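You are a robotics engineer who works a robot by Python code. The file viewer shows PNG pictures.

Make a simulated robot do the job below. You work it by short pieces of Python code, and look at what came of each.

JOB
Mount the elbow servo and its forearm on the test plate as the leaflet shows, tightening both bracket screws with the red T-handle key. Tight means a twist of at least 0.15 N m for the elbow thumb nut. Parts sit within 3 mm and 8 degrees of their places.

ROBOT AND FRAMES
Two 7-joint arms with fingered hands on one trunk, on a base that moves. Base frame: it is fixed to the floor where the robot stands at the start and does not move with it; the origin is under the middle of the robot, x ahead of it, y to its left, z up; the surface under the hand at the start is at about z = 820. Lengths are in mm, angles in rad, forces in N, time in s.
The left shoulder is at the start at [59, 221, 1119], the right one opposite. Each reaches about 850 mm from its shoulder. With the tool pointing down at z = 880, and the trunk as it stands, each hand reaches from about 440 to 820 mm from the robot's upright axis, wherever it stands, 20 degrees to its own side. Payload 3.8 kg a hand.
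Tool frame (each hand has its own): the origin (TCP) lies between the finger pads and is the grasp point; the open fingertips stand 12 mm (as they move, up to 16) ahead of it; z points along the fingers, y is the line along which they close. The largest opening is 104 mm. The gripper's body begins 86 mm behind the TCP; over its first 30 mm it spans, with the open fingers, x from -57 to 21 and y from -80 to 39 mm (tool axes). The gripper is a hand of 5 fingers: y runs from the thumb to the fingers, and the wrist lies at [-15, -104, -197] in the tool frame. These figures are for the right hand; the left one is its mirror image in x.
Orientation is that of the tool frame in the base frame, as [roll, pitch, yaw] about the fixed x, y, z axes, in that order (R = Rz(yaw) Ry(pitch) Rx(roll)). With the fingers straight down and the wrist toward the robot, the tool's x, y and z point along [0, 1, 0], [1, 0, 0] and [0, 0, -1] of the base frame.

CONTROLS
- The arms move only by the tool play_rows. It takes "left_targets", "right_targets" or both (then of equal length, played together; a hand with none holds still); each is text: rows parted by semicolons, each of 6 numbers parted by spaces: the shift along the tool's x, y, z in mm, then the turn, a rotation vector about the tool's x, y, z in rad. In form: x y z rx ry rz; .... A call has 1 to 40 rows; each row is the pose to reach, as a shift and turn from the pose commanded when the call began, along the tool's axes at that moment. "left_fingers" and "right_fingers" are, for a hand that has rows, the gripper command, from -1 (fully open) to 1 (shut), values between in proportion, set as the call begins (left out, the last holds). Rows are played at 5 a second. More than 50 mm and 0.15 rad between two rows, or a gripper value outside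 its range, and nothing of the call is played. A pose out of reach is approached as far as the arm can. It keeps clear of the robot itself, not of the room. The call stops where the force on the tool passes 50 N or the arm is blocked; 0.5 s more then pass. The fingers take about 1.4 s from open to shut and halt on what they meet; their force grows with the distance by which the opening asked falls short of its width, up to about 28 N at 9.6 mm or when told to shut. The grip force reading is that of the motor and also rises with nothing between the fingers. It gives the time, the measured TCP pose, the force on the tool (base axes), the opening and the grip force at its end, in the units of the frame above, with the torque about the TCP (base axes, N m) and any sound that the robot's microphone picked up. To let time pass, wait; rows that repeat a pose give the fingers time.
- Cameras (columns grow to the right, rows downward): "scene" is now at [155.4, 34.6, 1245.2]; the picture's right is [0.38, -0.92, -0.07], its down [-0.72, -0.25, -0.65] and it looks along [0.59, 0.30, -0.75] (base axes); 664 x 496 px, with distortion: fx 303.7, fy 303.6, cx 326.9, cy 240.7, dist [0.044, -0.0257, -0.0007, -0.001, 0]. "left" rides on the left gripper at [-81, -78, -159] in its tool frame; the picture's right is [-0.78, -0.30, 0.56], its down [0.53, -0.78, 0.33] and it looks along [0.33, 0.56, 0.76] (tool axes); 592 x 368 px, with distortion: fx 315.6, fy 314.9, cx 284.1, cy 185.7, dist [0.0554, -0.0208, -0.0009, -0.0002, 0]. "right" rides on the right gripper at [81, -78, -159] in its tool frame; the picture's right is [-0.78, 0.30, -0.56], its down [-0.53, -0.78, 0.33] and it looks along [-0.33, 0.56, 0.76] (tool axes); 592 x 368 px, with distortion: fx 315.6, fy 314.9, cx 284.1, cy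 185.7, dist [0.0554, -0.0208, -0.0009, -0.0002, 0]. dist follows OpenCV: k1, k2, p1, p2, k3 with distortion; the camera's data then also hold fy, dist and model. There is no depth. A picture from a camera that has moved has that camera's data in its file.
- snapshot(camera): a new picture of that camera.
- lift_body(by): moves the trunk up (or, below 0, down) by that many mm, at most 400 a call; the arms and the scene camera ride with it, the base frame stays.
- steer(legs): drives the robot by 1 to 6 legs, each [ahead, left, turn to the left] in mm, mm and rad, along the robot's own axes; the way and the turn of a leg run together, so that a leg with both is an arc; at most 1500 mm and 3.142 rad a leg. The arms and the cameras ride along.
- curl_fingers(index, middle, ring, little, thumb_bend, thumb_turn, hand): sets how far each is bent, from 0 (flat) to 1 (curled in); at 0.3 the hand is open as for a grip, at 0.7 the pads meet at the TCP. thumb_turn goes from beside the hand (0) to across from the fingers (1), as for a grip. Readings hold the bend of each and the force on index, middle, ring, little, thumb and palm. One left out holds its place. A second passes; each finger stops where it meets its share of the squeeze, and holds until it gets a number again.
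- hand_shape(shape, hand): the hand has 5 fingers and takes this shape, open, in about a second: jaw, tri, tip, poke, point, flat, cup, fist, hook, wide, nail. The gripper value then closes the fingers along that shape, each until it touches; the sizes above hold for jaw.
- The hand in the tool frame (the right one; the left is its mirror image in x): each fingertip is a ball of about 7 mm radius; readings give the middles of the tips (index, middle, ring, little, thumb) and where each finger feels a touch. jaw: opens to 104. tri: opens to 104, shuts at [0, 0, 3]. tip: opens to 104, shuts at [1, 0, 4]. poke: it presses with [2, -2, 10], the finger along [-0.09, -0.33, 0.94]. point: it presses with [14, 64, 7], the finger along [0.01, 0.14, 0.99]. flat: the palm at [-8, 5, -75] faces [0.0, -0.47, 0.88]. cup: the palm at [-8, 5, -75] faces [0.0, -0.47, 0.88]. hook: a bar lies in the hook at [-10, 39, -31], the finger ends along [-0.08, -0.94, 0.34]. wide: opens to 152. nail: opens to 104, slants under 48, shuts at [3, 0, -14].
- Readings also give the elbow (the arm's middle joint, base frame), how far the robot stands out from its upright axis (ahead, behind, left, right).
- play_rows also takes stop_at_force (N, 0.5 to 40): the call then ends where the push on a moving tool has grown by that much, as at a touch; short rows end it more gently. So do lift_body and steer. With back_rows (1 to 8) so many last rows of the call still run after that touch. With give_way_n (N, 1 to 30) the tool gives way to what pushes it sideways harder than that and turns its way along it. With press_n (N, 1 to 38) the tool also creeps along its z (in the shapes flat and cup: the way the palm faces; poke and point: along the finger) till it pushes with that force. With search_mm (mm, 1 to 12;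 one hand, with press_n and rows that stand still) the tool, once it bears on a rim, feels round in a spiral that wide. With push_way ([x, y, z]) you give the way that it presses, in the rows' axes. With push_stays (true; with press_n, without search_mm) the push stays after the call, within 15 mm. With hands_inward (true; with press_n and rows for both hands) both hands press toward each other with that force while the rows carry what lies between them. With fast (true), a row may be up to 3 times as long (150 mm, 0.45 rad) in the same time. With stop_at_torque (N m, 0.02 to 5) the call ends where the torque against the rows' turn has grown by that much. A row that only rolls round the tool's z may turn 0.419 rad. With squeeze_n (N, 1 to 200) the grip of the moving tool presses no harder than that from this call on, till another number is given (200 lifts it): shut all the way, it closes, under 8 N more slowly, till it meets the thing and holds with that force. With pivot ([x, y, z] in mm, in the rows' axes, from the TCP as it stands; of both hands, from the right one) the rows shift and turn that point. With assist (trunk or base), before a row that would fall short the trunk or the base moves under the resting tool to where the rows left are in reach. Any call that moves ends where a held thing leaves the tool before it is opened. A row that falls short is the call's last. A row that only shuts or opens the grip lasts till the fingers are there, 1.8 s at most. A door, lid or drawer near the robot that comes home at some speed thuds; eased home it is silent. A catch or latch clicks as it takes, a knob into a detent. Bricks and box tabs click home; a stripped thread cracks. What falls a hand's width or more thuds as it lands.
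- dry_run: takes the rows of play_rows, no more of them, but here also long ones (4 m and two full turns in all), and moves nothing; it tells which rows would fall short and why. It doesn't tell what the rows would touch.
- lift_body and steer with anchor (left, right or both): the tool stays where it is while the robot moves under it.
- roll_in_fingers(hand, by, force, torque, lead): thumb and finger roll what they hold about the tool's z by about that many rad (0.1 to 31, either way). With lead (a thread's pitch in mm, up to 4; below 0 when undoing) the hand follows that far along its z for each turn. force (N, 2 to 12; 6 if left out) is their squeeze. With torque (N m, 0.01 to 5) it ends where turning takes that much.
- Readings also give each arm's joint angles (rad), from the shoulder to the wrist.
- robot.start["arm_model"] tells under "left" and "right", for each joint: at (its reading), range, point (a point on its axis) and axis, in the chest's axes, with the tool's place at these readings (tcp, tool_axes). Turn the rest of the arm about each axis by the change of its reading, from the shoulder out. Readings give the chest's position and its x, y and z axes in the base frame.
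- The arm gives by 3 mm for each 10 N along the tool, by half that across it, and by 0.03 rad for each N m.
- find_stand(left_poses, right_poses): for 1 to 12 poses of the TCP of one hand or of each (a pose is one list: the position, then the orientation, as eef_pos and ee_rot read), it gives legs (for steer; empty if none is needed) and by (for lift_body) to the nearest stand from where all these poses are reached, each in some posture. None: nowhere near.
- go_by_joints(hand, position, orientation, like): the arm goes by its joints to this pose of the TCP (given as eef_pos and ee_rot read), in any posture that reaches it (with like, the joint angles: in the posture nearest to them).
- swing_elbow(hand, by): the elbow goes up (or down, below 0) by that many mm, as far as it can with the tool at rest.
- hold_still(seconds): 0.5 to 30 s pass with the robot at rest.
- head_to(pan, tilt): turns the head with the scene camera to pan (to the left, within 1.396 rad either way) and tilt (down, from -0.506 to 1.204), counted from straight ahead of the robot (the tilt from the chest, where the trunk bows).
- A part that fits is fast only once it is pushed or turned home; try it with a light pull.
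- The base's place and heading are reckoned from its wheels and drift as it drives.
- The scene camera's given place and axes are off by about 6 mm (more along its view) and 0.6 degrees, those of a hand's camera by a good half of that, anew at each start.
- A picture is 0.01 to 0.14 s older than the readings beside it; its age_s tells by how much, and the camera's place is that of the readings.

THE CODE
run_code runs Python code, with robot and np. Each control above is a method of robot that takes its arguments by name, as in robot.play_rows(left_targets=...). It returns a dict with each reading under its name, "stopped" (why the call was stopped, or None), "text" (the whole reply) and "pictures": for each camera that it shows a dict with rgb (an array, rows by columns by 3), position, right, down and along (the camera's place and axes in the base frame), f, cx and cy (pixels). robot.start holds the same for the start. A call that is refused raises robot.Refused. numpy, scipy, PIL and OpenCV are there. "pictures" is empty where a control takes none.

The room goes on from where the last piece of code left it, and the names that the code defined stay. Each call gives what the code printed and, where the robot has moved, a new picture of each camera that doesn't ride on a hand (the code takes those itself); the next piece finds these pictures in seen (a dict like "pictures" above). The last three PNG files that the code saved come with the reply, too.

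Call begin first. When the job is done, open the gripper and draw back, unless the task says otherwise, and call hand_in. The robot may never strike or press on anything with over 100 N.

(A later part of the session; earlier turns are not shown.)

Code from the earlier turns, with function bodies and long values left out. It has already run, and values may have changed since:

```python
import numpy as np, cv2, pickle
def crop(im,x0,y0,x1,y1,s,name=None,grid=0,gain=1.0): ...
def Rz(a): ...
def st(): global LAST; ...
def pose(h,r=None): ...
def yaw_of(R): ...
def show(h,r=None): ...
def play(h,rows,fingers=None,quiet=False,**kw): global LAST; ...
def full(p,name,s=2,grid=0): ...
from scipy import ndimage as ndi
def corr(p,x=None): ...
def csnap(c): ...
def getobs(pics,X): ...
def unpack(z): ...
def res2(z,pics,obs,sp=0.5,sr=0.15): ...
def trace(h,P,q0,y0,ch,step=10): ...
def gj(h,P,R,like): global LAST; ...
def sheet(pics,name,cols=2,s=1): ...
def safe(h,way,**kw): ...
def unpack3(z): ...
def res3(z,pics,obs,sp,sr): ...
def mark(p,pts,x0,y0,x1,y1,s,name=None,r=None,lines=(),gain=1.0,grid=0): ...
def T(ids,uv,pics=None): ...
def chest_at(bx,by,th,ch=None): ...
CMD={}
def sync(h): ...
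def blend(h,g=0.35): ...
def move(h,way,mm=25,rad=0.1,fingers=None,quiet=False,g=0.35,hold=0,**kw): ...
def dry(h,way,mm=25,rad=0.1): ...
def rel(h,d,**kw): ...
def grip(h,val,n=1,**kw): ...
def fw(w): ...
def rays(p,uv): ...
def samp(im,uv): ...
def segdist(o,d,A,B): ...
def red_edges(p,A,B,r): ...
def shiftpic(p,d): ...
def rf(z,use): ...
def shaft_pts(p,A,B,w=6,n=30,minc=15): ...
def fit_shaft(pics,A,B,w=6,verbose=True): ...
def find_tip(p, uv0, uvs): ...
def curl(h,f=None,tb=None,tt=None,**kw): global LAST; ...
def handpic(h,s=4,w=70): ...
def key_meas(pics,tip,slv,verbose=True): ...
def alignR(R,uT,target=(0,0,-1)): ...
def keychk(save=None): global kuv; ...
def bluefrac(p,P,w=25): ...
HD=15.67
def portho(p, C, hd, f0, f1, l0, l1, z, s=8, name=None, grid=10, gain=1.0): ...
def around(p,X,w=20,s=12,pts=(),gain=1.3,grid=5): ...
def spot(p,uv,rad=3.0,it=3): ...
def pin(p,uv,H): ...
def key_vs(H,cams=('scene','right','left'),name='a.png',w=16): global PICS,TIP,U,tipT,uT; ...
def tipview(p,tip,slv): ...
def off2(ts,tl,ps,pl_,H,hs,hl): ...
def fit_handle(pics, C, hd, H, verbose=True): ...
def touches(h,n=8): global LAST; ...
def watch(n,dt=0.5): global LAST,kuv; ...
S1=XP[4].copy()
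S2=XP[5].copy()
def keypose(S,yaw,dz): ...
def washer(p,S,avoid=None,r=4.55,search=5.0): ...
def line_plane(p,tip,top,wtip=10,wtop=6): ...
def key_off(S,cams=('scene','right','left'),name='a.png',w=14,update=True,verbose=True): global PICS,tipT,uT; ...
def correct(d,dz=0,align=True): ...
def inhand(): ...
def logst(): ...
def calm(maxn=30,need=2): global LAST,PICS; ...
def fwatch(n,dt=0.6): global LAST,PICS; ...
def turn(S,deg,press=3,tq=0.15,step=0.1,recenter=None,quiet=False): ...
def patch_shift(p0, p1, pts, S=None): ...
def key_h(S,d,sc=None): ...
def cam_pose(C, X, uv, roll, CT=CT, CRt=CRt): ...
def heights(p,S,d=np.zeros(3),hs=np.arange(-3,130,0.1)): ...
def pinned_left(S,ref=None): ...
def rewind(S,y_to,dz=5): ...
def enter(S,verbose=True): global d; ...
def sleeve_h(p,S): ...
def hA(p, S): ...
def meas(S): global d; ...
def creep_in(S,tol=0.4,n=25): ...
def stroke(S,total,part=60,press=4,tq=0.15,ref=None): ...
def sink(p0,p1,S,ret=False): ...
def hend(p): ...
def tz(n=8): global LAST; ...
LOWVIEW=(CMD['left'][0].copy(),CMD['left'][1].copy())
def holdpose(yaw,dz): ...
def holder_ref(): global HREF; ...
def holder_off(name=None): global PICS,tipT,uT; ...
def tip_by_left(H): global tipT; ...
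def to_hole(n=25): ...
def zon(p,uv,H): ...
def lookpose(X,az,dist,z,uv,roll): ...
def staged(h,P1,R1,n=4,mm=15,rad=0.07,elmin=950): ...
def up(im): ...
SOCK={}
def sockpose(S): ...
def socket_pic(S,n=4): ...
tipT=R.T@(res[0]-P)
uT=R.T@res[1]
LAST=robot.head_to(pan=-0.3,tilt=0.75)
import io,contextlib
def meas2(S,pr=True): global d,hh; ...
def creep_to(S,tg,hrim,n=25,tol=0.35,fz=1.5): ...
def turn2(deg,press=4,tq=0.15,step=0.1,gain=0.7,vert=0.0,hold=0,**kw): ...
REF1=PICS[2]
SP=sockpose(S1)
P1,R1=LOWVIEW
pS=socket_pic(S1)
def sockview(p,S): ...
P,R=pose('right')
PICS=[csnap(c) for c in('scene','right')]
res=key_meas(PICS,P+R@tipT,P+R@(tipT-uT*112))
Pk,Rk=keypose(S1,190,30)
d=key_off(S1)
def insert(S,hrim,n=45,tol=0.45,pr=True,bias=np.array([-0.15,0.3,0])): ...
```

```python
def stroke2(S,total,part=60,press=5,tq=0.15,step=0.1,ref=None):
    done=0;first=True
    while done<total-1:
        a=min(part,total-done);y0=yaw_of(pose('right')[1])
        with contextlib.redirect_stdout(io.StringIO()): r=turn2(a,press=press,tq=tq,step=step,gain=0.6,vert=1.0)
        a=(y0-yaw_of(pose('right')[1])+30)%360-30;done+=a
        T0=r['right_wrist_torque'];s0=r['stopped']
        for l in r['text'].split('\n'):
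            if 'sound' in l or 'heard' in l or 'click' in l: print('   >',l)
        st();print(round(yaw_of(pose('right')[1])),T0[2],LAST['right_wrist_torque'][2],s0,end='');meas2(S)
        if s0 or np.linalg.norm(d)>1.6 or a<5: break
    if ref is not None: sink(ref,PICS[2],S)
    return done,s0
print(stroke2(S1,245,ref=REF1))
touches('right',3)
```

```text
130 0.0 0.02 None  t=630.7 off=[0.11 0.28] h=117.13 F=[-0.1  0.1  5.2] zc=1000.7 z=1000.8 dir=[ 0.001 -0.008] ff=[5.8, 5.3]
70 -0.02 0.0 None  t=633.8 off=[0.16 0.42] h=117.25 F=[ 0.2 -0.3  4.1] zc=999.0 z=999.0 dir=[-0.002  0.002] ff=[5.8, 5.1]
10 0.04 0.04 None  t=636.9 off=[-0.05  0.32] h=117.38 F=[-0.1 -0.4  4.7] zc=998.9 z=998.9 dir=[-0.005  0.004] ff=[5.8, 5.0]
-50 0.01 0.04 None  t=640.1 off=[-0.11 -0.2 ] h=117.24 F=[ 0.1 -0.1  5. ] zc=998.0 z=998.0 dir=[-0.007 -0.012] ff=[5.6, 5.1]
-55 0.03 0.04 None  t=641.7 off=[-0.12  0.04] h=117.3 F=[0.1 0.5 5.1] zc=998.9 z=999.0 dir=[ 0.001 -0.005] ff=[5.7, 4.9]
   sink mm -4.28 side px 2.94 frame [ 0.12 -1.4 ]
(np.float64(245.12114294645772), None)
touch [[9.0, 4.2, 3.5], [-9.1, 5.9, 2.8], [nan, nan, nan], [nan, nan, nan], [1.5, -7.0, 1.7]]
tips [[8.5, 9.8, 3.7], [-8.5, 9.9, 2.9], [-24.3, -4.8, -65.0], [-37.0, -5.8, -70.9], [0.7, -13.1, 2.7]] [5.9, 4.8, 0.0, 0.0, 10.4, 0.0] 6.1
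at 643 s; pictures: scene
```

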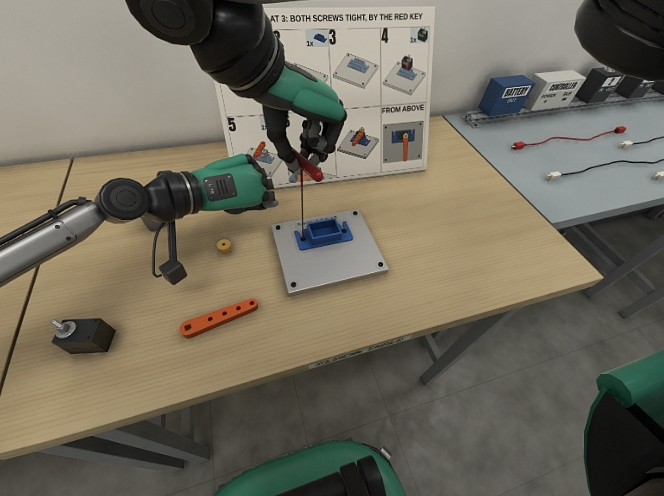

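```python
print(tz(12))
pL=csnap('left')
sheet([up(around(q,S1+[0,0,1],16,18,gain=1.8,grid=0)) for q in (REF1,pL)],'a.png',2)
print(LAST['text'])
```

```text
0.002
time_s: 649.3
left_eef_pos: [561.9, 92.6, 870.3]
left_ee_rot: [2.645, -0.755, 0.35]
left_force: [-0.6, 0.6, -0.1]
left_mean force: [-0.34, -0.05, -0.08]
left_wrist_torque: [0.03, -0.04, -0.03]
left_grip_width: 0.1
left_gripper_force: 0.2
left_shape: fist
left_bend: [1.0, 1.0, 1.0, 1.0, 0.85, 0.84]
left_finger forces: [0.0, 0.0, 0.0, 0.0, 0.1, 0.1]
left_fingertips: [[-4.8, -4.1, -56.9], [9.4, -7.1, -56.9], [25.1, -9.6, -64.0], [36.4, -9.3, -67.0], [-20.4, 17.9, -19.1]]
left_joint angles: [1.08, 0.613, -1.229, 1.639, 1.749, -0.375, -1.538]
left_elbow: [157.3, 422.0, 992.8]
right_eef_pos: [484.4, 23.0, 999.0]
right_ee_rot: [3.137, -0.002, 0.608]
right_force: [-0.5, 0.8, 3.2]
right_mean force: [-0.18, -0.35, 3.48]
right_wrist_torque: [0.0, 0.0, 0.02]
right_grip_width: 6.1
right_gripper_force: 11.9
right_shape: tri
right_bend: [0.68, 0.68, 1.0, 1.0, 0.67, 1.0]
right_finger forces: [5.8, 5.0, 0.0, 0.0, 10.5, 0.0]
right_fingertips: [[8.5, 9.8, 3.7], [-9.2, 10.9, 3.3], [-24.3, -4.8, -65.0], [-37.0, -5.8, -70.9], [0.0, -12.7, 3.5]]
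right_touch: [[9.5, 4.2, 2.9], [-8.9, 5.7, 2.8], -, -, [0.5, -7.2, 2.4]]
right_joint angles: [2.04, 0.459, -1.74, 1.82, 1.459, -2.012, 2.489]
right_elbow: [389.7, -227.8, 1218.6]
trunk travel left (down, up): [-219.0, 237.0]
robot x, y, heading: [0.9, -0.9, 0.271]
stands out: [578.0, 346.0, 442.0, 387.0]
chest position: [13.9, 4.6, 1143.5]
chest axes: [[0.9522, 0.2653, -0.1514], [-0.2684, 0.9633, -0.0001], [0.1458, 0.0407, 0.9885]]
head pan, tilt: [-0.3, 0.752]
at 649 s; pictures: scene, a.png
```

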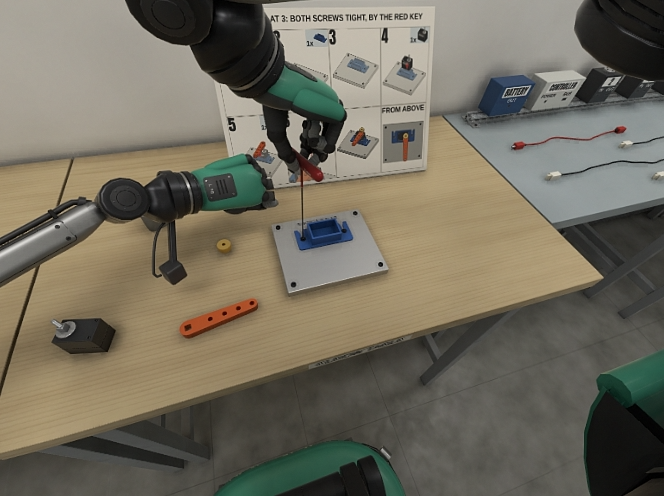

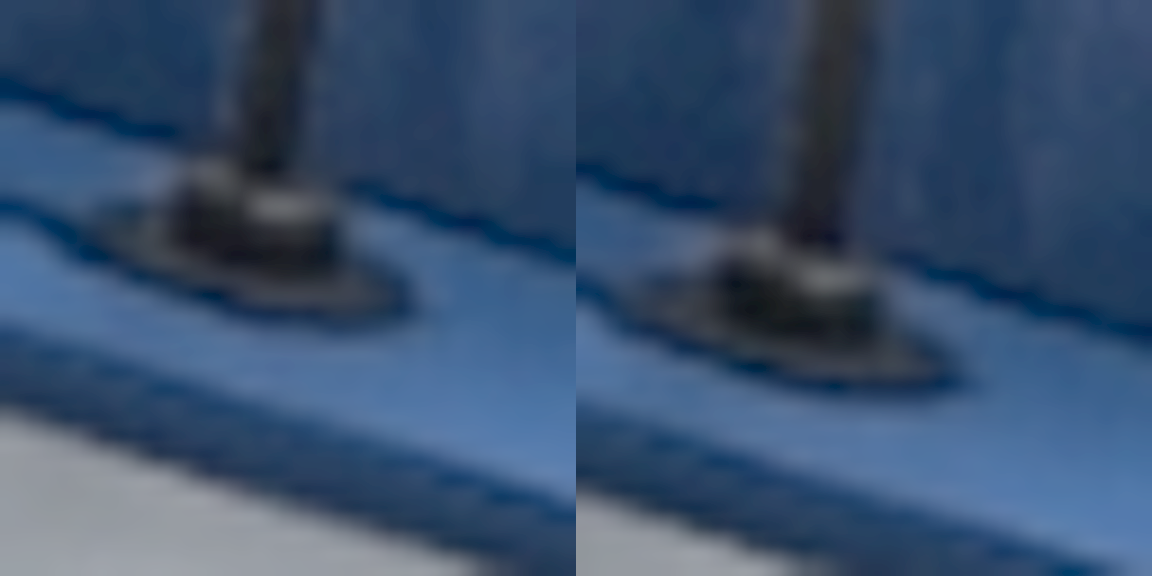

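```python
def hexang(p,S):
    c,n=washer(p,S);q=pin(p,c,S)
    im=portho(q,S,HD,-6,6,-6,6,S[2]+4.0,40,grid=0,gain=1.0).astype(float).mean(2)
    g=ndi.gaussian_filter(im,12);g[:60]=255;g[300:]=255;g[:,:170]=255;g[:,310:]=255
    cy,cx=np.unravel_index(np.argmin(g),g.shape)
    for it in range(4):
        a=np.radians(np.arange(0,360,3));rr=np.arange(10,70,0.5);v=samp(im,np.stack([cx+rr[None]*np.cos(a)[:,None],cy-rr[None]*np.sin(a)[:,None]],-1))
        lo=np.median(v[:,:20]);hi=np.median(v[:,-25:],1);e=np.array([rr[np.argmax(v[i]>(lo+hi[i])/2)] for i in range(len(a))])
        cx+=2*np.mean(e*np.cos(a));cy-=2*np.mean(e*np.sin(a))
    z=np.mean(e*np.exp(6j*a));return round(np.degrees(np.angle(z))/6,1),round(abs(z)*2/40,3),round(e.mean()/40,2)
for k,S in(('S1',S1),('S1b',S1),('S2',S2)): print(k,hexang(SOCK[k],S))
```

```text
S1 (np.float64(-0.2), np.float64(0.054), np.float64(1.13))
S1b (np.float64(-14.5), np.float64(0.057), np.float64(1.13))
S2 (np.float64(-2.0), np.float64(0.046), np.float64(1.11))
at 649 s; pictures: none, as the robot has not moved
```

```python
def rewind2(S,y_to,dz=7):
    sync('right');rel('right',[0,0,dz+2],mm=4,quiet=True)
    P0,Ra=CMD['right'];y0=yaw_of(Ra);y0=y0+360 if y0<-120 else y0
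    hT=tipT-uT*160;H=P0+Ra@hT;tot=y_to-y0;n=int(np.ceil(abs(tot)/130))
    for k in range(n):
        way=[]
        for a in np.linspace(tot*k/n,tot*(k+1)/n,19)[1:]:
            Ri=Rz(np.radians(a))@Ra;way.append((H-Ri@hT,Ri))
        r=move('right',way,mm=25,rad=0.14,quiet=True,g=0,hold=1)
        if r['stopped']: print(r['stopped']);break
    show('right')
rewind2(S1,190)
print(insert(S1,119.0))
REF1=PICS[2]
```

```text
[right] t=658.5 P=[ 482.9   21.7 1007.3] yaw=-169.9 tilt=0.5 F=[0.1, 0.3, 0.0] T=[0.02, 0.02, 0.03] w=6.1 ff=[4.8, 5.4, 0.0, 0.0, 10.0, 0.1] el=[401.1, -217.8, 1182.3] stop=None
  t=659.0 off=[-1.99  2.82] h=125.03 F=[0.1 0.2 0.2] zc=1007.3 z=1007.1 dir=[-0.01   0.008] ff=[4.7, 5.5]
  t=660.2 off=[-2.41  5.71] h=124.93 F=[ 0.  -0.2 -0.3] zc=1005.2 z=1004.4 dir=[-0.018  0.032] ff=[5.2, 5.0]
  t=661.5 off=[ 2.28 -1.96] h=119.63 F=[ 0.2 -0.2  0.1] zc=1004.2 z=1002.5 dir=[0.004 0.002] ff=[5.5, 4.2]
  t=662.5 off=[ 0.65 -0.83] h=120.1 F=[-0.2 -0.3 -0.3] zc=1004.2 z=1002.7 dir=[0.005 0.004] ff=[5.6, 4.3]
  t=663.5 off=[-0.37  0.72] h=121.35 F=[0.4 0.2 0. ] zc=1004.2 z=1003.0 dir=[-0.001  0.008] ff=[5.5, 4.3]
  t=664.3 off=[-0.54  0.83] h=121.34 F=[ 0.2 -0.1 -0.3] zc=1004.2 z=1002.9 dir=[-0.002  0.009] ff=[5.4, 4.3]
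  t=665.1 off=[-0.47  0.75] h=121.37 F=[-0.2  0.3 -0.3] zc=1004.2 z=1002.9 dir=[-0.001  0.009] ff=[5.5, 4.3]
  t=666.3 off=[ 1.07 -0.65] h=120.35 F=[ 0.3  0.3 -0.4] zc=1004.2 z=1002.9 dir=[0.005 0.004] ff=[5.6, 4.3]
  t=667.2 off=[-0.48  1.53] h=121.16 F=[-0.2 -0.1 -0.5] zc=1004.2 z=1002.0 dir=[-0.003  0.011] ff=[5.3, 4.9]
  t=668.1 off=[-2.19  2.99] h=122.93 F=[ 0.   0.1 -0.2] zc=1004.2 z=1003.4 dir=[-0.015  0.024] ff=[5.1, 5.3]
  t=669.1 off=[-1.42  1.89] h=121.15 F=[-0.  -0.1 -0.5] zc=1003.2 z=1002.3 dir=[-0.012  0.022] ff=[5.0, 5.3]
  t=670.1 off=[-1.65  1.71] h=121.02 F=[-0.2  0.4 -0.3] zc=1003.2 z=1001.9 dir=[-0.021  0.032] ff=[5.5, 4.9]
  t=671.0 off=[-0.21  0.29] h=119.19 F=[-0.1  0.1 -0.5] zc=1003.2 z=1001.1 dir=[-0.015  0.024] ff=[5.4, 4.9]
  t=672.1 off=[ 3.62 -3.93] h=117.07 F=[-0.  -0.1 -0.3] zc=1002.2 z=1000.6 dir=[0.005 0.   ] ff=[5.3, 4.2]
  t=673.3 off=[ 2.89 -3.45] h=115.68 F=[-0.2  0.  -0.2] zc=1001.2 z=999.4 dir=[0.002 0.005] ff=[5.5, 4.4]
  t=674.1 off=[ 2.79 -2.9 ] h=115.8 F=[-0.2  0.1 -0.2] zc=1000.2 z=999.0 dir=[-0.001  0.009] ff=[5.5, 4.3]
  t=675.3 off=[ 3.28 -4.03] h=114.58 F=[-0.3 -0.2  1.1] zc=999.2 z=997.9 dir=[0.002 0.005] ff=[5.6, 4.4]
  t=676.2 off=[ 3.34 -4.03] h=114.42 F=[-0.4  0.2  2.6] zc=998.2 z=997.7 dir=[0.004 0.003] ff=[5.5, 4.5]
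  t=677.5 off=[ 1.5  -3.39] h=116.03 F=[ 0.1  0.  -0.3] zc=1000.7 z=1000.1 dir=[ 0.004 -0.001] ff=[5.6, 4.5]
  t=678.4 off=[ 1.83 -3.24] h=114.78 F=[ 0.2 -0.3  0.4] zc=999.7 z=999.3 dir=[0.002 0.001] ff=[5.5, 4.5]
  t=679.4 off=[ 1.77 -3.22] h=115.0 F=[ 0.3 -0.2  0.4] zc=998.7 z=999.2 dir=[-0.     0.002] ff=[5.6, 4.6]
  t=680.2 off=[ 1.72 -3.18] h=114.74 F=[ 0.3 -0.2  2.6] zc=997.7 z=999.0 dir=[-0.002  0.002] ff=[5.5, 4.6]
  t=681.3 off=[ 1.21 -3.08] h=115.58 F=[0.2 0.2 0. ] zc=1000.2 z=998.6 dir=[ 0.001 -0.003] ff=[5.6, 4.5]
  t=682.2 off=[ 1.58 -3.26] h=114.9 F=[-0.6 -0.4 -0.3] zc=999.2 z=998.2 dir=[ 0.001 -0.005] ff=[5.6, 4.5]
  t=683.1 off=[ 1.61 -3.34] h=114.86 F=[0.3 0.2 2.6] zc=998.2 z=998.7 dir=[ 0.003 -0.007] ff=[5.5, 4.5]
  t=684.1 off=[ 1.54 -3.87] h=115.67 F=[-0.1  0.  -0.3] zc=1000.7 z=999.2 dir=[ 0.012 -0.022] ff=[5.6, 4.5]
  t=685.1 off=[ 1.05 -3.75] h=115.68 F=[ 0.  -0.2 -0.3] zc=999.7 z=999.6 dir=[ 0.012 -0.022] ff=[5.5, 4.4]
  t=686.0 off=[ 1.09 -3.82] h=115.28 F=[-0.1 -0.1  2.5] zc=998.7 z=999.2 dir=[ 0.011 -0.022] ff=[5.5, 4.5]
  t=687.2 off=[ 0.96 -3.78] h=116.21 F=[ 0.2 -0.1 -0.3] zc=1001.2 z=999.4 dir=[ 0.011 -0.028] ff=[5.6, 4.4]
  t=688.3 off=[ 1.66 -3.64] h=115.59 F=[ 0.2 -0.5 -0.4] zc=1000.2 z=999.4 dir=[ 0.01  -0.026] ff=[5.6, 4.5]
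  t=689.2 off=[ 2.98 -2.31] h=115.2 F=[0.1 0.1 0.4] zc=999.2 z=999.7 dir=[ 0.017 -0.018] ff=[5.7, 4.5]
  t=690.1 off=[ 2.95 -2.33] h=115.08 F=[-0.3 -0.   2.6] zc=998.2 z=998.7 dir=[ 0.016 -0.019] ff=[5.5, 4.5]
  t=691.3 off=[-2.42 -2.64] h=117.5 F=[-0.   0.1 -0.2] zc=1000.7 z=999.9 dir=[-0.011 -0.02 ] ff=[5.1, 5.1]
  t=692.1 off=[-2.66 -2.48] h=116.93 F=[0.  0.1 0.4] zc=999.7 z=999.1 dir=[-0.013 -0.02 ] ff=[5.0, 5.0]
  t=692.9 off=[-2.68 -2.52] h=117.07 F=[-0.2 -0.3  0.4] zc=998.7 z=999.0 dir=[-0.014 -0.02 ] ff=[5.1, 5.0]
  t=693.9 off=[-2.83 -2.35] h=116.51 F=[0.2 0.  2.9] zc=997.7 z=998.6 dir=[-0.015 -0.021] ff=[5.2, 5.2]
  t=695.1 off=[-2.34 -2.71] h=116.94 F=[ 0.1  0.  -0.4] zc=1000.2 z=999.2 dir=[-0.019 -0.025] ff=[5.0, 4.7]
  t=696.2 off=[-2.44 -2.64] h=116.55 F=[ 0.  -0.3  1.2] zc=999.2 z=998.6 dir=[-0.018 -0.025] ff=[5.0, 4.7]
  t=697.1 off=[-2.47 -2.59] h=116.76 F=[ 0.3 -0.2  3.3] zc=998.2 z=998.2 dir=[-0.018 -0.026] ff=[4.9, 4.7]
  t=697.9 off=[-2.52 -2.57] h=117.15 F=[-0.2 -0.1  0. ] zc=1000.7 z=999.8 dir=[-0.015 -0.032] ff=[5.0, 4.8]
  t=698.9 off=[-2.07 -2.86] h=116.53 F=[-0.  -0.4  0.9] zc=999.7 z=999.3 dir=[-0.018 -0.031] ff=[5.1, 4.6]
  t=699.7 off=[-1.41 -2.87] h=116.13 F=[-0.  -0.1  0.9] zc=998.7 z=999.2 dir=[-0.011 -0.033] ff=[4.5, 4.9]
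  t=700.7 off=[-1.67 -3.16] h=115.68 F=[-0.1 -0.1  2.3] zc=997.7 z=996.5 dir=[-0.014 -0.036] ff=[5.0, 4.9]
  t=701.7 off=[-1.6  -3.19] h=115.51 F=[ 0.3 -0.4  0. ] zc=1000.2 z=997.6 dir=[-0.014 -0.043] ff=[5.0, 4.6]
  t=702.7 off=[-1.48 -3.14] h=115.58 F=[ 0.1 -0.4  0.9] zc=999.2 z=997.4 dir=[-0.017 -0.036] ff=[4.9, 4.7]
None
at 703 s; pictures: scene
```

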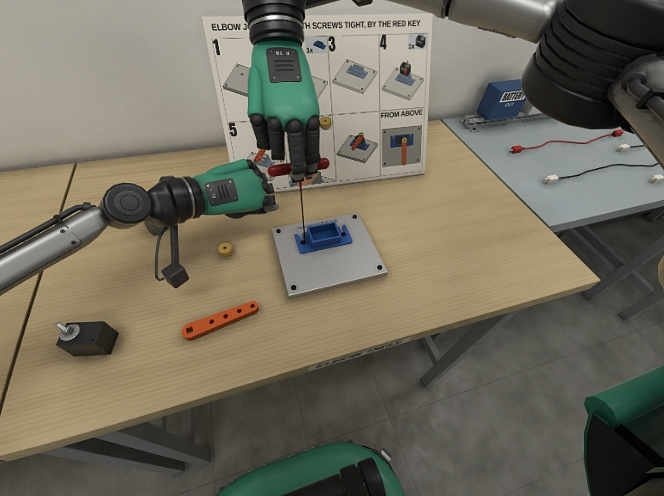

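```python
sync('right');rel('right',[0,0,9],mm=3,hold=1,quiet=True)
st();meas2(S1);touches('right',4);print(tipT,uT);show('right')
print(LAST['chest position'],LAST['chest axes'],LAST['right_joint angles'])
sheet([up(crop(PICS[2],300,10,430,140,5,gain=1.5)),crop(PICS[1],150,180,340,330,4)],'a.png',2)
```

```text
Traceback (most recent call last):
  File "code113", line 6, in meas2
    hh=sleeve_h(PICS[2],S)
  File "code84", line 4, in sleeve_h
    c,_=washer(p,S); return _sleeve(pin(p,c,S),S)
                            ~~~~~~~^^^^^^^^^^^^^^
  File "code82", line 9, in sleeve_h
    X,uv,hs=heights(p,S,hs=np.arange(103,138,0.1));t=uv[-1]-uv[0];t/=np.linalg.norm(t);n=np.array([-t[1],t[0]]);im=p['rgb'].astype(float)
            ~~~~~~~^^^^^^^^^^^^^^^^^^^^^^^^^^^^^^^
  File "code82", line 3, in heights
    P,R=pose('right');tip=P+R@tipT;top=P+R@(tipT-uT*108);L=line_plane(p,tip,top);N=L[0]
                                                                                   ~^^^
TypeError: 'NoneType' object is not subscriptable
at 705 s; pictures: scene
```

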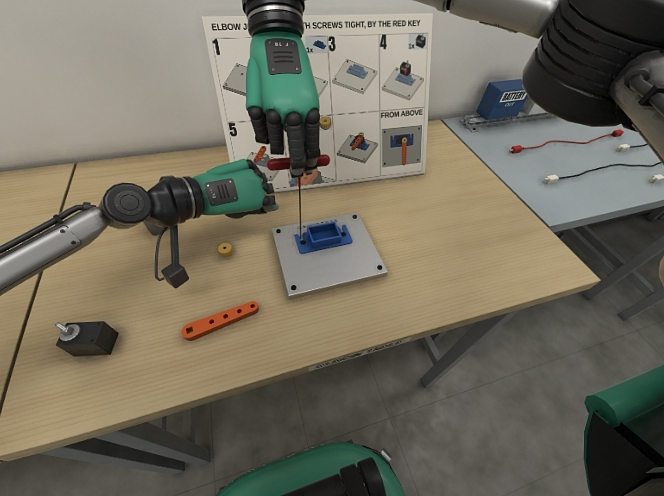

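```python
touches('right',4);show('right')
P,R=pose('right');PICS=[csnap(c) for c in('scene','right','left')]
print(tipT,uT)
res=key_meas(PICS,P+R@[0,0,163],P+R@[0,0,48]);print(R.T@(res[0]-P),R.T@res[1])
print(LAST['chest position'],LAST['chest axes'],LAST['right_joint angles'],LAST['right_bend'])
sheet([crop(PICS[2],0,0,430,180,2,gain=1.5),crop(PICS[1],150,180,340,330,4)],'a.png',2)
```

```text
touch [[8.8, 5.0, 3.0], [-8.9, 5.1, 2.0], [nan, nan, nan], [nan, nan, nan], [0.2, -5.9, 2.1]]
tips [[9.1, 10.0, 3.9], [-8.6, 10.7, 2.8], [-24.3, -4.8, -65.0], [-37.0, -5.8, -70.9], [-0.1, -12.0, 3.0]] [5.1, 4.6, 0.0, 0.1, 9.5, 0.0] 7.0
[right] t=707.0 P=[ 483.7   23.7 1005.6] yaw=-170.0 tilt=0.1 F=[0.3, 0.5, -1.2] T=[-0.01, 0.0, 0.01] w=7.0 ff=[5.1, 4.6, 0.0, 0.1, 9.5, 0.0] el=[397.9, -216.0, 1185.4] stop=None
[ -8.28    9.334 163.449] [-0.011  0.025  1.   ]
tip [486.951  25.394 846.659] [1.87, 1.32, 1.92] dir [ 0.011  0.002 -1.   ] [array([300.1, 237.7]), array([199. , 276.5]), array([347.5,  82.9])]
[ -0.789  -3.589 158.941] [ 0.002 -0.012  1.   ]
[11.6, 2.7, 1149.7] [[0.9531, 0.2656, -0.1448], [-0.2684, 0.9633, 0.0], [0.1395, 0.0389, 0.9895]] [1.871, 0.422, -1.639, 1.215, 2.244, -1.998, -2.124] [0.67, 0.68, 1.0, 1.0, 0.67, 1.0]
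at 707 s; pictures: scene, a.png
```

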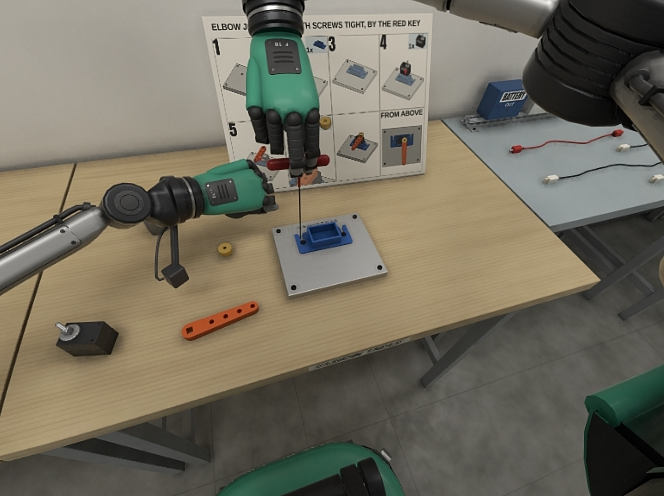

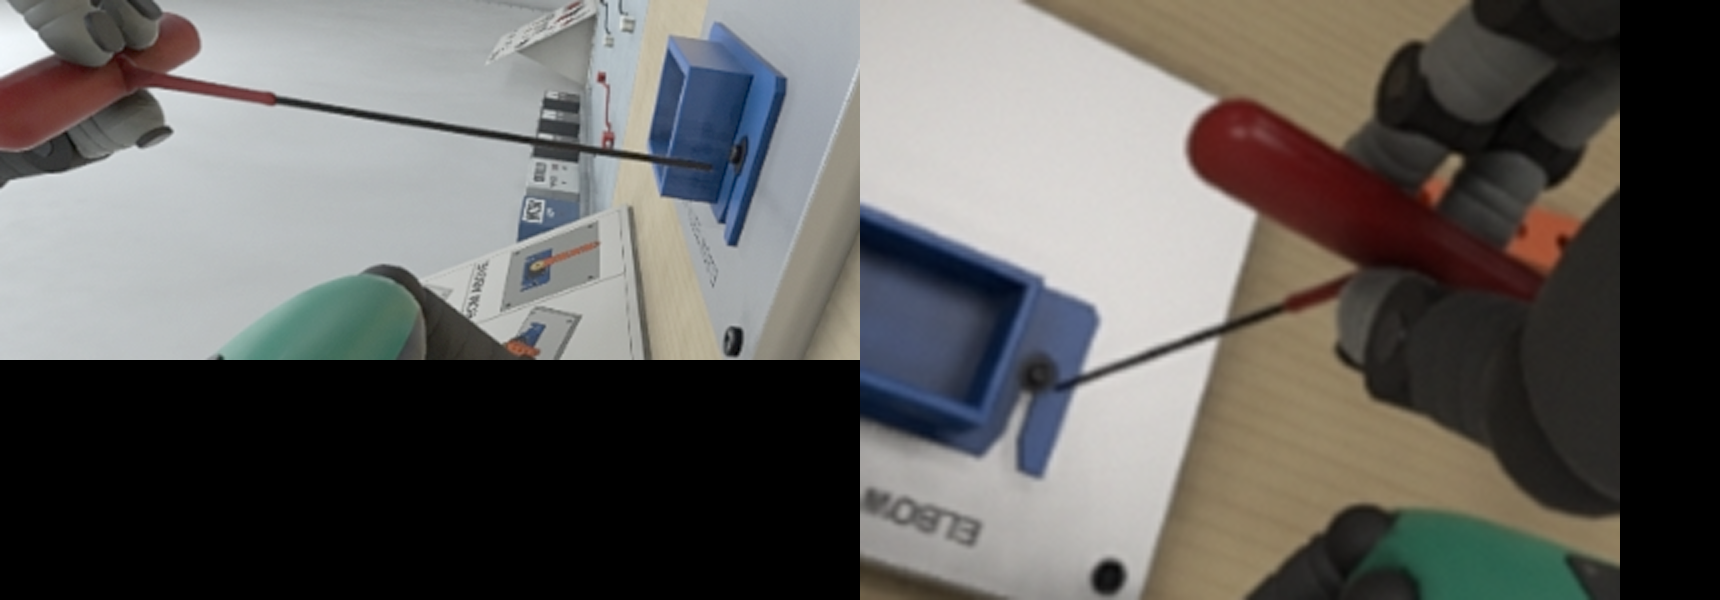

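```python
uT=R.T@res[1];tipT=np.array([-1.0,-3.6,163.3])
def meas2(S,pr=True):
    global d,hh,tipT,uT
    for k in range(3):
        try:
            with contextlib.redirect_stdout(io.StringIO()) as f:
                d=key_off(S,name=None,verbose=True)
                hh=sleeve_h(PICS[2],S)
            if f.getvalue().count('off=')<3: raise ValueError('lost')
            break
        except Exception as e:
            print('   refind',e);P,R=pose('right')
            with contextlib.redirect_stdout(io.StringIO()): res=key_meas(PICS,P+R@[0,0,160],P+R@[0,0,48])
            uT=R.T@res[1];t=R.T@(res[0]-P);tipT=t+uT*(163.3-t[2])
    F=np.array(LAST.get('right_mean force',LAST['right_force']))
    if pr: print(f"  t={LAST['time_s']} off={d[:2].round(2)} h={hh} F={F[2]:.1f} zc={CMD['right'][0][2]:.1f} tipT={tipT[:2].round(1)} dir={(pose('right')[1]@uT)[:2].round(3)} ff={LAST['right_finger forces'][:2]},{LAST['right_finger forces'][4]}")
    return d,hh,F
def insert(S,hrim,n=45,tol=0.5,pr=True,bias=np.array([-0.15,0.3,0])):
    prev=None
    for i in range(n):
        st();d,h,F=meas2(S,pr);e=d-bias;ne=np.linalg.norm(e)
        if h is None: h=hrim+20
        moved=prev is None or np.linalg.norm(tipT[:2]-prev)>1.2;prev=tipT[:2].copy()
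        if F[2]>1.5 and ne<0.9 and h<hrim-0.8: return i
        if (ne>1.1 and h<hrim+0.6) or F[2]>1.5: correct(e*0,max(1.5,hrim+2.2-h),align=False)
        elif h>hrim+7: correct(e*0.7,-min(12,h-hrim-5),align=True)
        elif moved and h>hrim: continue
        elif ne>tol and h>hrim+0.2: correct(e*0.5,0.0 if h<hrim+3 else -1.0,align=False)
        else: correct(e*0,-float(np.clip((h-hrim)+1.0,1.0,2.5)),align=False)
    return None
print(insert(S1,119.0,n=30))
REF1=PICS[2]
```

```text
t=707.5 off=[2.18 4.34] h=124.78 F=-0.2 zc=1005.6 tipT=[-2.1 -2.8] dir=[0.01  0.001] ff=[5.0, 4.6],9.6
  t=708.0 off=[2.22 4.34] h=124.79 F=-0.2 zc=1005.6 tipT=[-2.1 -2.8] dir=[0.01  0.001] ff=[5.1, 4.6],9.5
  t=708.9 off=[1.35 2.64] h=122.95 F=-0.0 zc=1004.6 tipT=[-1.6 -1.8] dir=[0.007 0.003] ff=[5.1, 4.6],9.6
  t=709.8 off=[-0.85 -3.69] h=120.93 F=-0.6 zc=1003.6 tipT=[2.3 0.7] dir=[-0.001 -0.034] ff=[5.4, 4.7],9.9
  t=710.3 off=[-1.65 -5.63] h=120.7 F=-0.6 zc=1003.6 tipT=[4.1 1.7] dir=[-0.005 -0.047] ff=[5.3, 4.7],9.8
  t=710.8 off=[-1.3  -6.64] h=119.88 F=-0.2 zc=1003.6 tipT=[6.  1.5] dir=[-0.007 -0.046] ff=[5.4, 4.8],9.8
  t=711.4 off=[ 0.35 -2.54] h=120.52 F=0.0 zc=1003.6 tipT=[ 2.3 -0.8] dir=[ 0.004 -0.017] ff=[4.9, 4.8],9.6
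  t=711.9 off=[ 0.35 -2.6 ] h=120.58 F=-0.2 zc=1003.6 tipT=[ 2.4 -0.8] dir=[ 0.004 -0.017] ff=[4.9, 4.7],9.6
  t=712.9 off=[-0.79 -0.92] h=121.33 F=-0.1 zc=1003.6 tipT=[ 0.7 -0.3] dir=[ 0.004 -0.016] ff=[4.9, 4.7],9.6
  t=713.4 off=[-0.7  -0.97] h=121.26 F=-0.4 zc=1003.6 tipT=[ 0.8 -0.3] dir=[ 0.004 -0.016] ff=[4.9, 4.8],9.5
  t=714.3 off=[-2.62  0.72] h=122.49 F=-0.6 zc=1003.6 tipT=[0.6 0.8] dir=[-0.013 -0.011] ff=[5.3, 4.2],9.2
  t=715.5 off=[-2.46  1.01] h=121.9 F=-0.2 zc=1002.6 tipT=[-0.4  2.8] dir=[-0.018 -0.009] ff=[5.3, 4.6],9.6
  t=716.0 off=[-2.51  1.13] h=121.93 F=-0.2 zc=1002.6 tipT=[-0.5  2.7] dir=[-0.018 -0.009] ff=[5.4, 4.6],9.6
  t=716.8 off=[-1.03  0.02] h=120.66 F=0.1 zc=1002.6 tipT=[-0.6  1.6] dir=[-0.016 -0.012] ff=[5.4, 4.6],9.6
  t=718.0 off=[ 0.01 -0.11] h=120.5 F=0.0 zc=1002.6 tipT=[0.1 1.4] dir=[-0.012 -0.014] ff=[5.1, 4.9],9.8
  t=718.9 off=[ 0.37 -0.05] h=118.47 F=0.8 zc=1000.1 tipT=[0.6 0.5] dir=[-0.012 -0.015] ff=[5.2, 4.9],9.7
  t=719.8 off=[ 0.34 -0.01] h=118.62 F=2.7 zc=999.1 tipT=[-0.7  0.9] dir=[-0.01 -0.01] ff=[5.2, 5.1],9.8
  t=720.7 off=[ 2.7 -4.1] h=117.67 F=-0.3 zc=1001.7 tipT=[ 2.9 -0.6] dir=[ 0.005 -0.038] ff=[5.4, 4.3],9.4
  t=722.0 off=[ 2.68 -4.28] h=121.75 F=-0.5 zc=1005.2 tipT=[ 5.1 -0.5] dir=[ 0.006 -0.038] ff=[5.4, 4.2],9.3
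  t=722.5 off=[ 2.89 -4.42] h=121.66 F=-0.2 zc=1005.2 tipT=[ 5.3 -0.7] dir=[ 0.006 -0.039] ff=[5.3, 4.2],9.3
  t=723.7 off=[ 1.16 -1.68] h=123.09 F=-0.3 zc=1005.2 tipT=[ 2.9 -0.9] dir=[ 0.003 -0.034] ff=[5.3, 4.2],9.4
  t=724.2 off=[ 0.98 -1.66] h=123.01 F=0.3 zc=1005.2 tipT=[ 2.7 -0.7] dir=[ 0.002 -0.034] ff=[5.5, 4.2],9.5
  t=725.4 off=[-0.16 -0.38] h=123.09 F=-0.3 zc=1004.2 tipT=[3.8 2. ] dir=[-0.006 -0.03 ] ff=[5.6, 4.3],9.6
  t=725.9 off=[-0.2  -0.38] h=123.0 F=-0.3 zc=1004.2 tipT=[3.8 2. ] dir=[-0.006 -0.03 ] ff=[5.6, 4.4],9.6
  t=727.1 off=[0.93 2.68] h=121.93 F=0.1 zc=1003.2 tipT=[ 2.2 -0.1] dir=[ 0.004 -0.013] ff=[4.7, 4.8],9.4
  t=727.6 off=[0.85 2.78] h=121.89 F=0.2 zc=1003.2 tipT=[ 2.1 -0. ] dir=[ 0.004 -0.013] ff=[4.8, 4.8],9.4
  t=728.5 off=[-0.01  2.05] h=121.58 F=-0.6 zc=1003.2 tipT=[ 1.1 -0.8] dir=[ 0.003 -0.012] ff=[4.8, 4.8],9.5
  t=729.0 off=[0.05 2.02] h=121.66 F=-0.1 zc=1003.2 tipT=[ 1.1 -0.9] dir=[ 0.004 -0.013] ff=[4.8, 4.9],9.5
  t=730.0 off=[0.38 1.14] h=121.95 F=-0.5 zc=1003.2 tipT=[ 0.7 -1.6] dir=[ 0.002 -0.012] ff=[4.8, 4.9],9.4
  t=730.8 off=[0.31 1.2 ] h=121.95 F=-0.2 zc=1003.2 tipT=[ 0.6 -1.6] dir=[ 0.002 -0.012] ff=[4.7, 4.8],9.4
None
at 731 s; pictures: scene
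```

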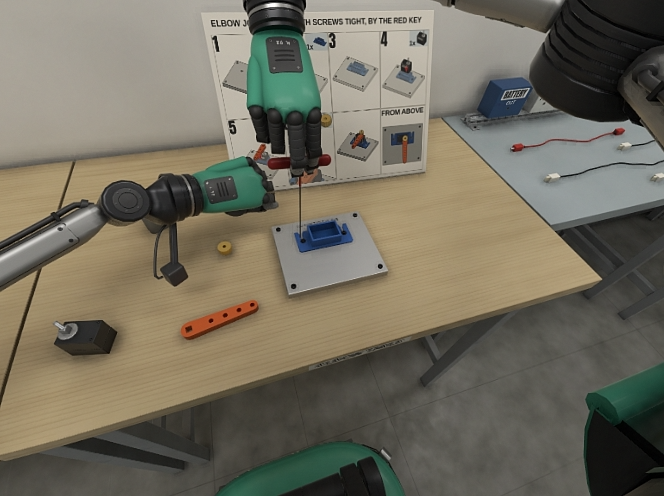

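```python
def insert(S,hrim,n=45,tol=0.55,pr=True,bias=np.array([-0.1,0.25,0])):
    prev=None
    for i in range(n):
        st();d,h,F=meas2(S,pr);e=d-bias;ne=np.linalg.norm(e)
        if h is None: h=hrim+20
        moved=prev is None or np.linalg.norm(tipT[:2]-prev)>1.5;prev=tipT[:2].copy()
        if F[2]>1.5 and ne<0.95: return i
        if (ne>1.1 and h<hrim+0.6) or F[2]>1.5: correct(e*0,max(1.5,hrim+2.2-h),align=False)
        elif h>hrim+7: correct(e*0.7,-min(12,h-hrim-5),align=True)
        elif moved and h>hrim and ne>tol: continue
        elif ne>tol and h>hrim+0.2: correct(e*0.55,0.0 if h<hrim+2.5 else -1.0,align=False)
        else: correct(e*0,-float(np.clip((h-hrim)+1.5,1.2,3.5)),align=False)
    return None
print(insert(S1,119.0,n=30))
REF1=PICS[2]
```

```text
t=732.0 off=[2.22 4.81] h=123.56 F=0.2 zc=1003.2 tipT=[-3.6 -4.5] dir=[0.019 0.017] ff=[5.3, 5.0],10.3
  t=732.5 off=[2.13 4.9 ] h=123.7 F=-0.2 zc=1003.2 tipT=[-3.7 -4.5] dir=[0.019 0.017] ff=[5.3, 5.1],10.3
  t=733.6 off=[ 0.05 -2.79] h=120.04 F=-0.1 zc=1002.2 tipT=[ 1.1 -3.7] dir=[ 0.014 -0.013] ff=[5.4, 4.2],9.3
  t=734.1 off=[-0.14 -2.88] h=119.86 F=-0.2 zc=1002.2 tipT=[ 1.2 -3.5] dir=[ 0.016 -0.016] ff=[5.3, 4.3],9.3
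  t=735.2 off=[-0.58 -1.46] h=120.17 F=-0.3 zc=1002.2 tipT=[ 1.5 -2.6] dir=[ 0.015 -0.015] ff=[5.3, 4.2],9.3
  t=736.2 off=[ 0.47 -0.14] h=121.0 F=-0.5 zc=1002.2 tipT=[ 0.7 -2.7] dir=[ 0.014 -0.014] ff=[5.2, 4.2],9.3
  t=737.0 off=[ 0.33 -0.14] h=121.01 F=-0.5 zc=1002.2 tipT=[ 0.6 -2.6] dir=[ 0.014 -0.014] ff=[5.3, 4.3],9.2
  t=738.0 off=[-0.28 -0.11] h=120.81 F=-0.2 zc=1002.2 tipT=[ 0.7 -2.6] dir=[ 0.013 -0.015] ff=[5.3, 4.2],9.3
  t=739.2 off=[-0.34  0.05] h=117.22 F=0.1 zc=998.9 tipT=[ 2.1 -2.1] dir=[ 0.015 -0.014] ff=[5.5, 4.2],9.3
  t=740.1 off=[-0.36  0.11] h=117.12 F=2.1 zc=997.7 tipT=[ 2.1 -2. ] dir=[ 0.014 -0.015] ff=[5.4, 4.2],9.5
9
at 740 s; pictures: scene
```

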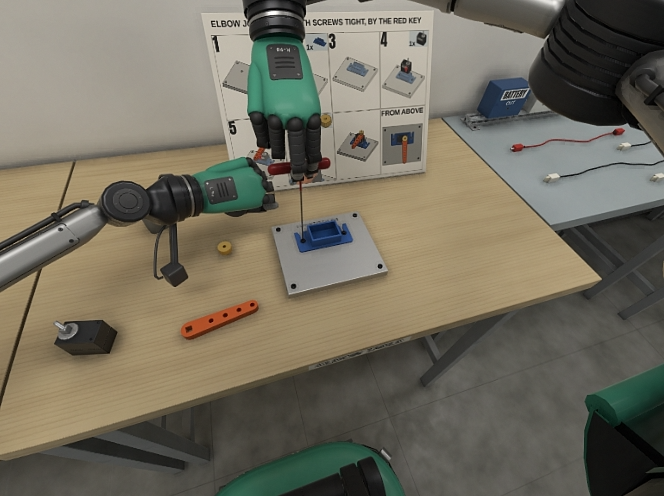

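```python
turn2(0,press=4,tq=None,vert=1.0,gain=0.8)
st();meas2(S1);touches('right',3)
r=play('right',[np.zeros(6)]*5,1,squeeze_n=24,press_n=4);sync('right')
st();meas2(S1);touches('right',3)
for pn in (7,10):
    r=play('right',[np.zeros(6)]*5,None,True,press_n=pn);sync('right')
    st();meas2(S1);touches('right',3)
```

```text
[right] t=741.3 P=[481.8  21.2 998.7] yaw=-170.0 tilt=0.1 F=[0.1, -0.1, 3.2] T=[0.0, 0.02, 0.01] w=6.8 ff=[5.3, 4.3, 0.1, 0.0, 9.4, 0.1] el=[400.9, -218.2, 1181.0] stop=None
  t=741.8 off=[-0.41  0.09] h=116.86 F=3.3 zc=998.7 tipT=[-0.6 -1.9] dir=[ 0.004 -0.005] ff=[5.4, 4.2],9.5
touch [[9.2, 4.8, 3.0], [-9.3, 5.9, 3.6], [nan, nan, nan], [nan, nan, nan], [0.1, -6.2, 1.7]]
tips [[9.1, 9.2, 3.8], [-9.1, 11.0, 2.6], [-24.3, -4.8, -65.0], [-37.0, -5.8, -70.9], [-0.2, -10.9, 3.1]] [5.5, 4.3, 0.0, 0.1, 9.6, 0.0] 6.8
[right] t=744.6 P=[481.7  21.2 996.8] yaw=-170.0 tilt=0.1 F=[0.0, -0.4, 5.6] T=[-0.01, 0.0, -0.02] w=6.3 ff=[11.4, 10.8, 0.1, 0.0, 21.8, 0.0] el=[398.7, -218.5, 1180.4] stop=None
   > left_mean force: [-0.14, 0.08, 0.15]
   > right_mean force: [-0.03, 0.1, 3.1]
   > right_touch: [[9.2, 5.7, 3.1], [-7.0, 5.7, 1.6], -, -, [1.0, -6.4, 1.8]]
   > right joints allow a turn about the tool's z of: [5.236, -0.873]
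  t=745.1 off=[-0.62  0.35] h=117.02 F=5.3 zc=996.8 tipT=[-0.6 -2. ] dir=[ 0.005 -0.002] ff=[11.4, 10.9],21.8
touch [[8.9, 5.2, 3.4], [-9.9, 4.4, 1.4], [nan, nan, nan], [nan, nan, nan], [1.1, -6.5, 2.1]]
tips [[8.3, 8.9, 4.3], [-10.0, 9.2, 3.0], [-24.3, -4.8, -65.0], [-37.0, -5.8, -70.9], [0.5, -11.2, 3.5]] [12.5, 9.9, 0.1, 0.1, 21.8, 0.1] 6.3
  t=748.6 off=[-0.27  0.32] h=116.83 F=7.3 zc=997.1 tipT=[-0.1 -2. ] dir=[ 0.013 -0.008] ff=[11.5, 10.7],22.0
touch [[9.1, 4.8, 3.4], [-8.1, 4.7, 2.1], [nan, nan, nan], [nan, nan, nan], [0.1, -6.1, 1.5]]
tips [[8.4, 9.0, 4.5], [-8.3, 10.4, 2.1], [-24.3, -4.8, -65.0], [-37.0, -5.8, -70.9], [-0.7, -10.6, 3.0]] [11.6, 10.7, 0.1, 0.1, 22.0, 0.0] 5.6
  t=751.8 off=[-0.1   0.27] h=116.85 F=9.3 zc=997.0 tipT=[ 0.5 -2.3] dir=[ 0.017 -0.007] ff=[10.5, 11.2],21.5
touch [[9.0, 5.1, 2.5], [-8.3, 5.2, 2.0], [nan, nan, nan], [nan, nan, nan], [-0.3, -6.0, 1.8]]
tips [[8.4, 9.0, 4.5], [-8.3, 10.4, 2.1], [-24.3, -4.8, -65.0], [-37.0, -5.8, -70.9], [-0.7, -10.6, 3.0]] [10.4, 11.2, 0.0, 0.0, 21.7, 0.0] 5.8
at 753 s; pictures: scene
```

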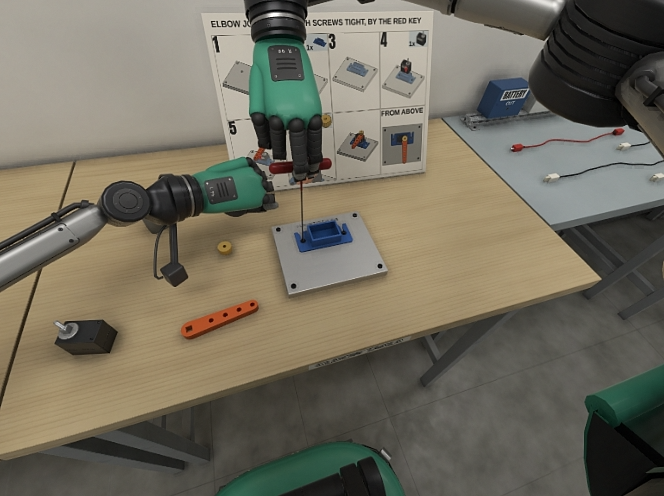

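```python
REF1=PICS[2]
def tzs():
    t=LAST.get('right_touch');return [None if (x is None or np.ndim(x)==0) else x[2] for x in t] if t is not None else None
for i in range(4):
    with contextlib.redirect_stdout(io.StringIO()): r=turn2(30,press=9,tq=0.2,step=0.07,gain=0.6,vert=1.0)
    T0=r['right_wrist_torque'];s0=r['stopped']
    st();print(round(yaw_of(pose('right')[1])),T0,s0,tzs(),LAST['right_grip_width']);meas2(S1);sink(REF1,PICS[2],S1)
    if s0 or np.linalg.norm(d)>1.5 or LAST['right_grip_width']<4.5: break
touches('right',3)
sheet([up(around(q,S1+[0,0,1],16,18,gain=1.8,grid=0)) for q in (REF1,PICS[2])],'a.png',2)
```

```text
160 [-0.02, -0.01, 0.06] None [2.6, 2.5, None, None, 1.5] 5.4
  t=755.8 off=[-0.34  0.45] h=117.34 F=8.6 zc=998.0 tipT=[0.2 1.3] dir=[ 0.003 -0.004] ff=[10.4, 12.2],22.6
   sink mm 0.03 side px -0.09 frame [ 0.13 -0.09]
130 [0.01, -0.03, 0.01] None [3.2, 2.1, None, None, 1.4] 5.8
   refind lost
  t=758.3 off=[-0.17  0.59] h=117.25 F=7.4 zc=996.4 tipT=[-3.9  0.2] dir=[-0.005  0.009] ff=[11.0, 10.4],21.5
   sink mm 0.03 side px -0.05 frame [ 0.19 -0.24]
100 [-0.02, -0.01, 0.04] None [2.8, 2.6, None, None, 1.3] 5.9
  t=760.9 off=[0.05 0.24] h=117.34 F=8.3 zc=996.6 tipT=[-1.3 -0.6] dir=[-0.006 -0.007] ff=[10.7, 10.7],21.6
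   sink mm 0.06 side px -0.09 frame [ 0.09 -0.1 ]
70 [-0.07, -0.01, 0.02] None [2.5, 1.5, None, None, 2.3] 6.0
  t=763.5 off=[0.13 0.37] h=117.06 F=9.8 zc=995.3 tipT=[-1.4 -0.8] dir=[-0.004 -0.002] ff=[11.0, 10.6],21.5
   sink mm 0.12 side px -0.05 frame [-0.07 -0.08]
touch [[9.6, 5.3, 1.9], [-11.0, 6.0, 2.3], [nan, nan, nan], [nan, nan, nan], [0.2, -5.1, 1.9]]
tips [[9.1, 7.3, 3.0], [-10.0, 7.4, 2.5], [-24.3, -4.8, -65.0], [-37.0, -5.8, -70.9], [0.3, -6.4, 0.9]] [0.1, 0.0, 0.1, 0.0, 0.0, 0.1] 5.0
at 765 s; pictures: scene, a.png
```

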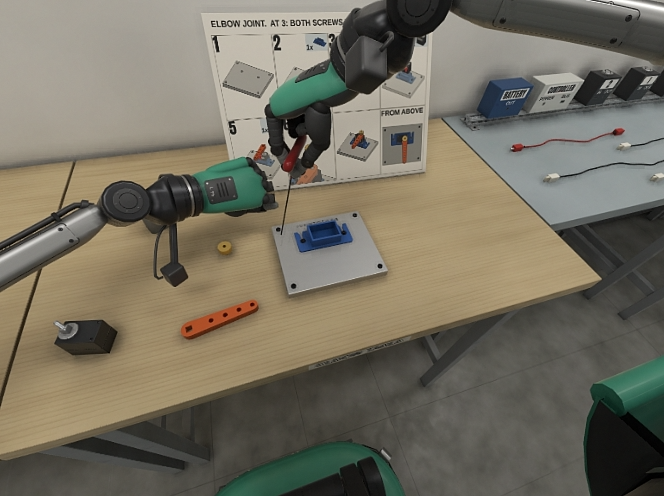

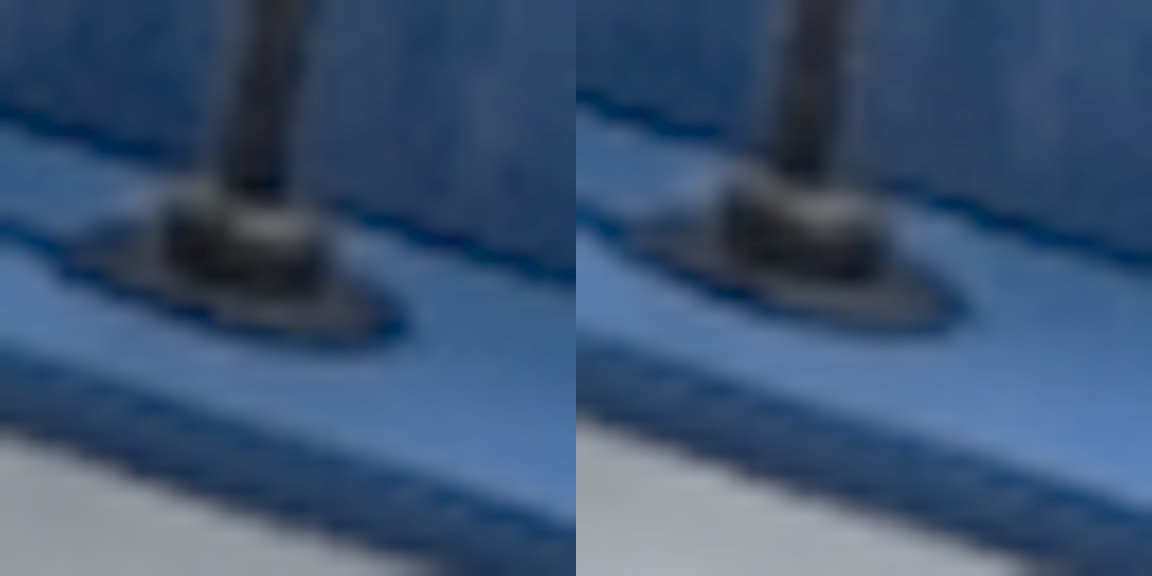

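```python
st();print(LAST['text'])
PICS=[csnap(c) for c in('scene','right','left')]
sheet([crop(PICS[0],220,70,400,280,4),crop(PICS[1],150,100,420,340,3),crop(PICS[2],0,0,430,220,2)],'a.png',2)
```

```text
time_s: 765.5
left_eef_pos: [561.2, 91.3, 869.1]
left_ee_rot: [2.645, -0.757, 0.351]
left_force: [-0.6, -0.4, -0.3]
left_mean force: [0.1, 0.03, -0.35]
left_wrist_torque: [0.01, 0.01, -0.01]
left_grip_width: 0.1
left_gripper_force: 0.1
left_shape: fist
left_bend: [1.0, 1.0, 1.0, 1.0, 0.85, 0.84]
left_finger forces: [0.1, 0.0, 0.0, 0.1, 0.1, 0.0]
left_fingertips: [[-4.8, -4.1, -56.9], [9.4, -7.1, -56.9], [25.1, -9.6, -64.0], [36.4, -9.3, -67.0], [-20.4, 17.9, -19.1]]
left_joint angles: [1.07, 0.607, -1.225, 1.628, 1.761, -0.375, -1.559]
left_elbow: [152.7, 419.9, 996.7]
right_eef_pos: [483.0, 23.6, 990.4]
right_ee_rot: [-3.139, -0.003, 2.794]
right_force: [-0.2, 0.0, -0.2]
right_mean force: [-0.12, -0.48, -0.77]
right_wrist_torque: [0.02, 0.0, 0.01]
right_grip_width: 0.3
right_gripper_force: 1.7
right_shape: tri
right_bend: [0.71, 0.72, 1.0, 1.0, 0.76, 1.0]
right_finger forces: [0.3, 0.1, 0.0, 0.0, 0.1, 0.0]
right_fingertips: [[8.9, 2.0, 2.9], [-9.5, 2.4, 0.8], [-24.5, -6.4, -61.8], [-35.1, -7.0, -67.8], [0.8, 2.1, -1.6]]
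right_joint angles: [1.96, 1.045, -1.696, 2.046, 1.689, -0.948, 0.049]
right_elbow: [336.1, -381.3, 1177.5]
trunk travel left (down, up): [-219.0, 237.0]
robot x, y, heading: [0.9, -0.9, 0.271]
stands out: [578.0, 346.0, 440.0, 527.0]
chest position: [13.3, 3.8, 1146.5]
chest axes: [[0.9528, 0.2655, -0.1475], [-0.2684, 0.9633, 0.0], [0.1421, 0.0396, 0.9891]]
head pan, tilt: [-0.3, 0.752]
at 766 s; pictures: scene, a.png
```

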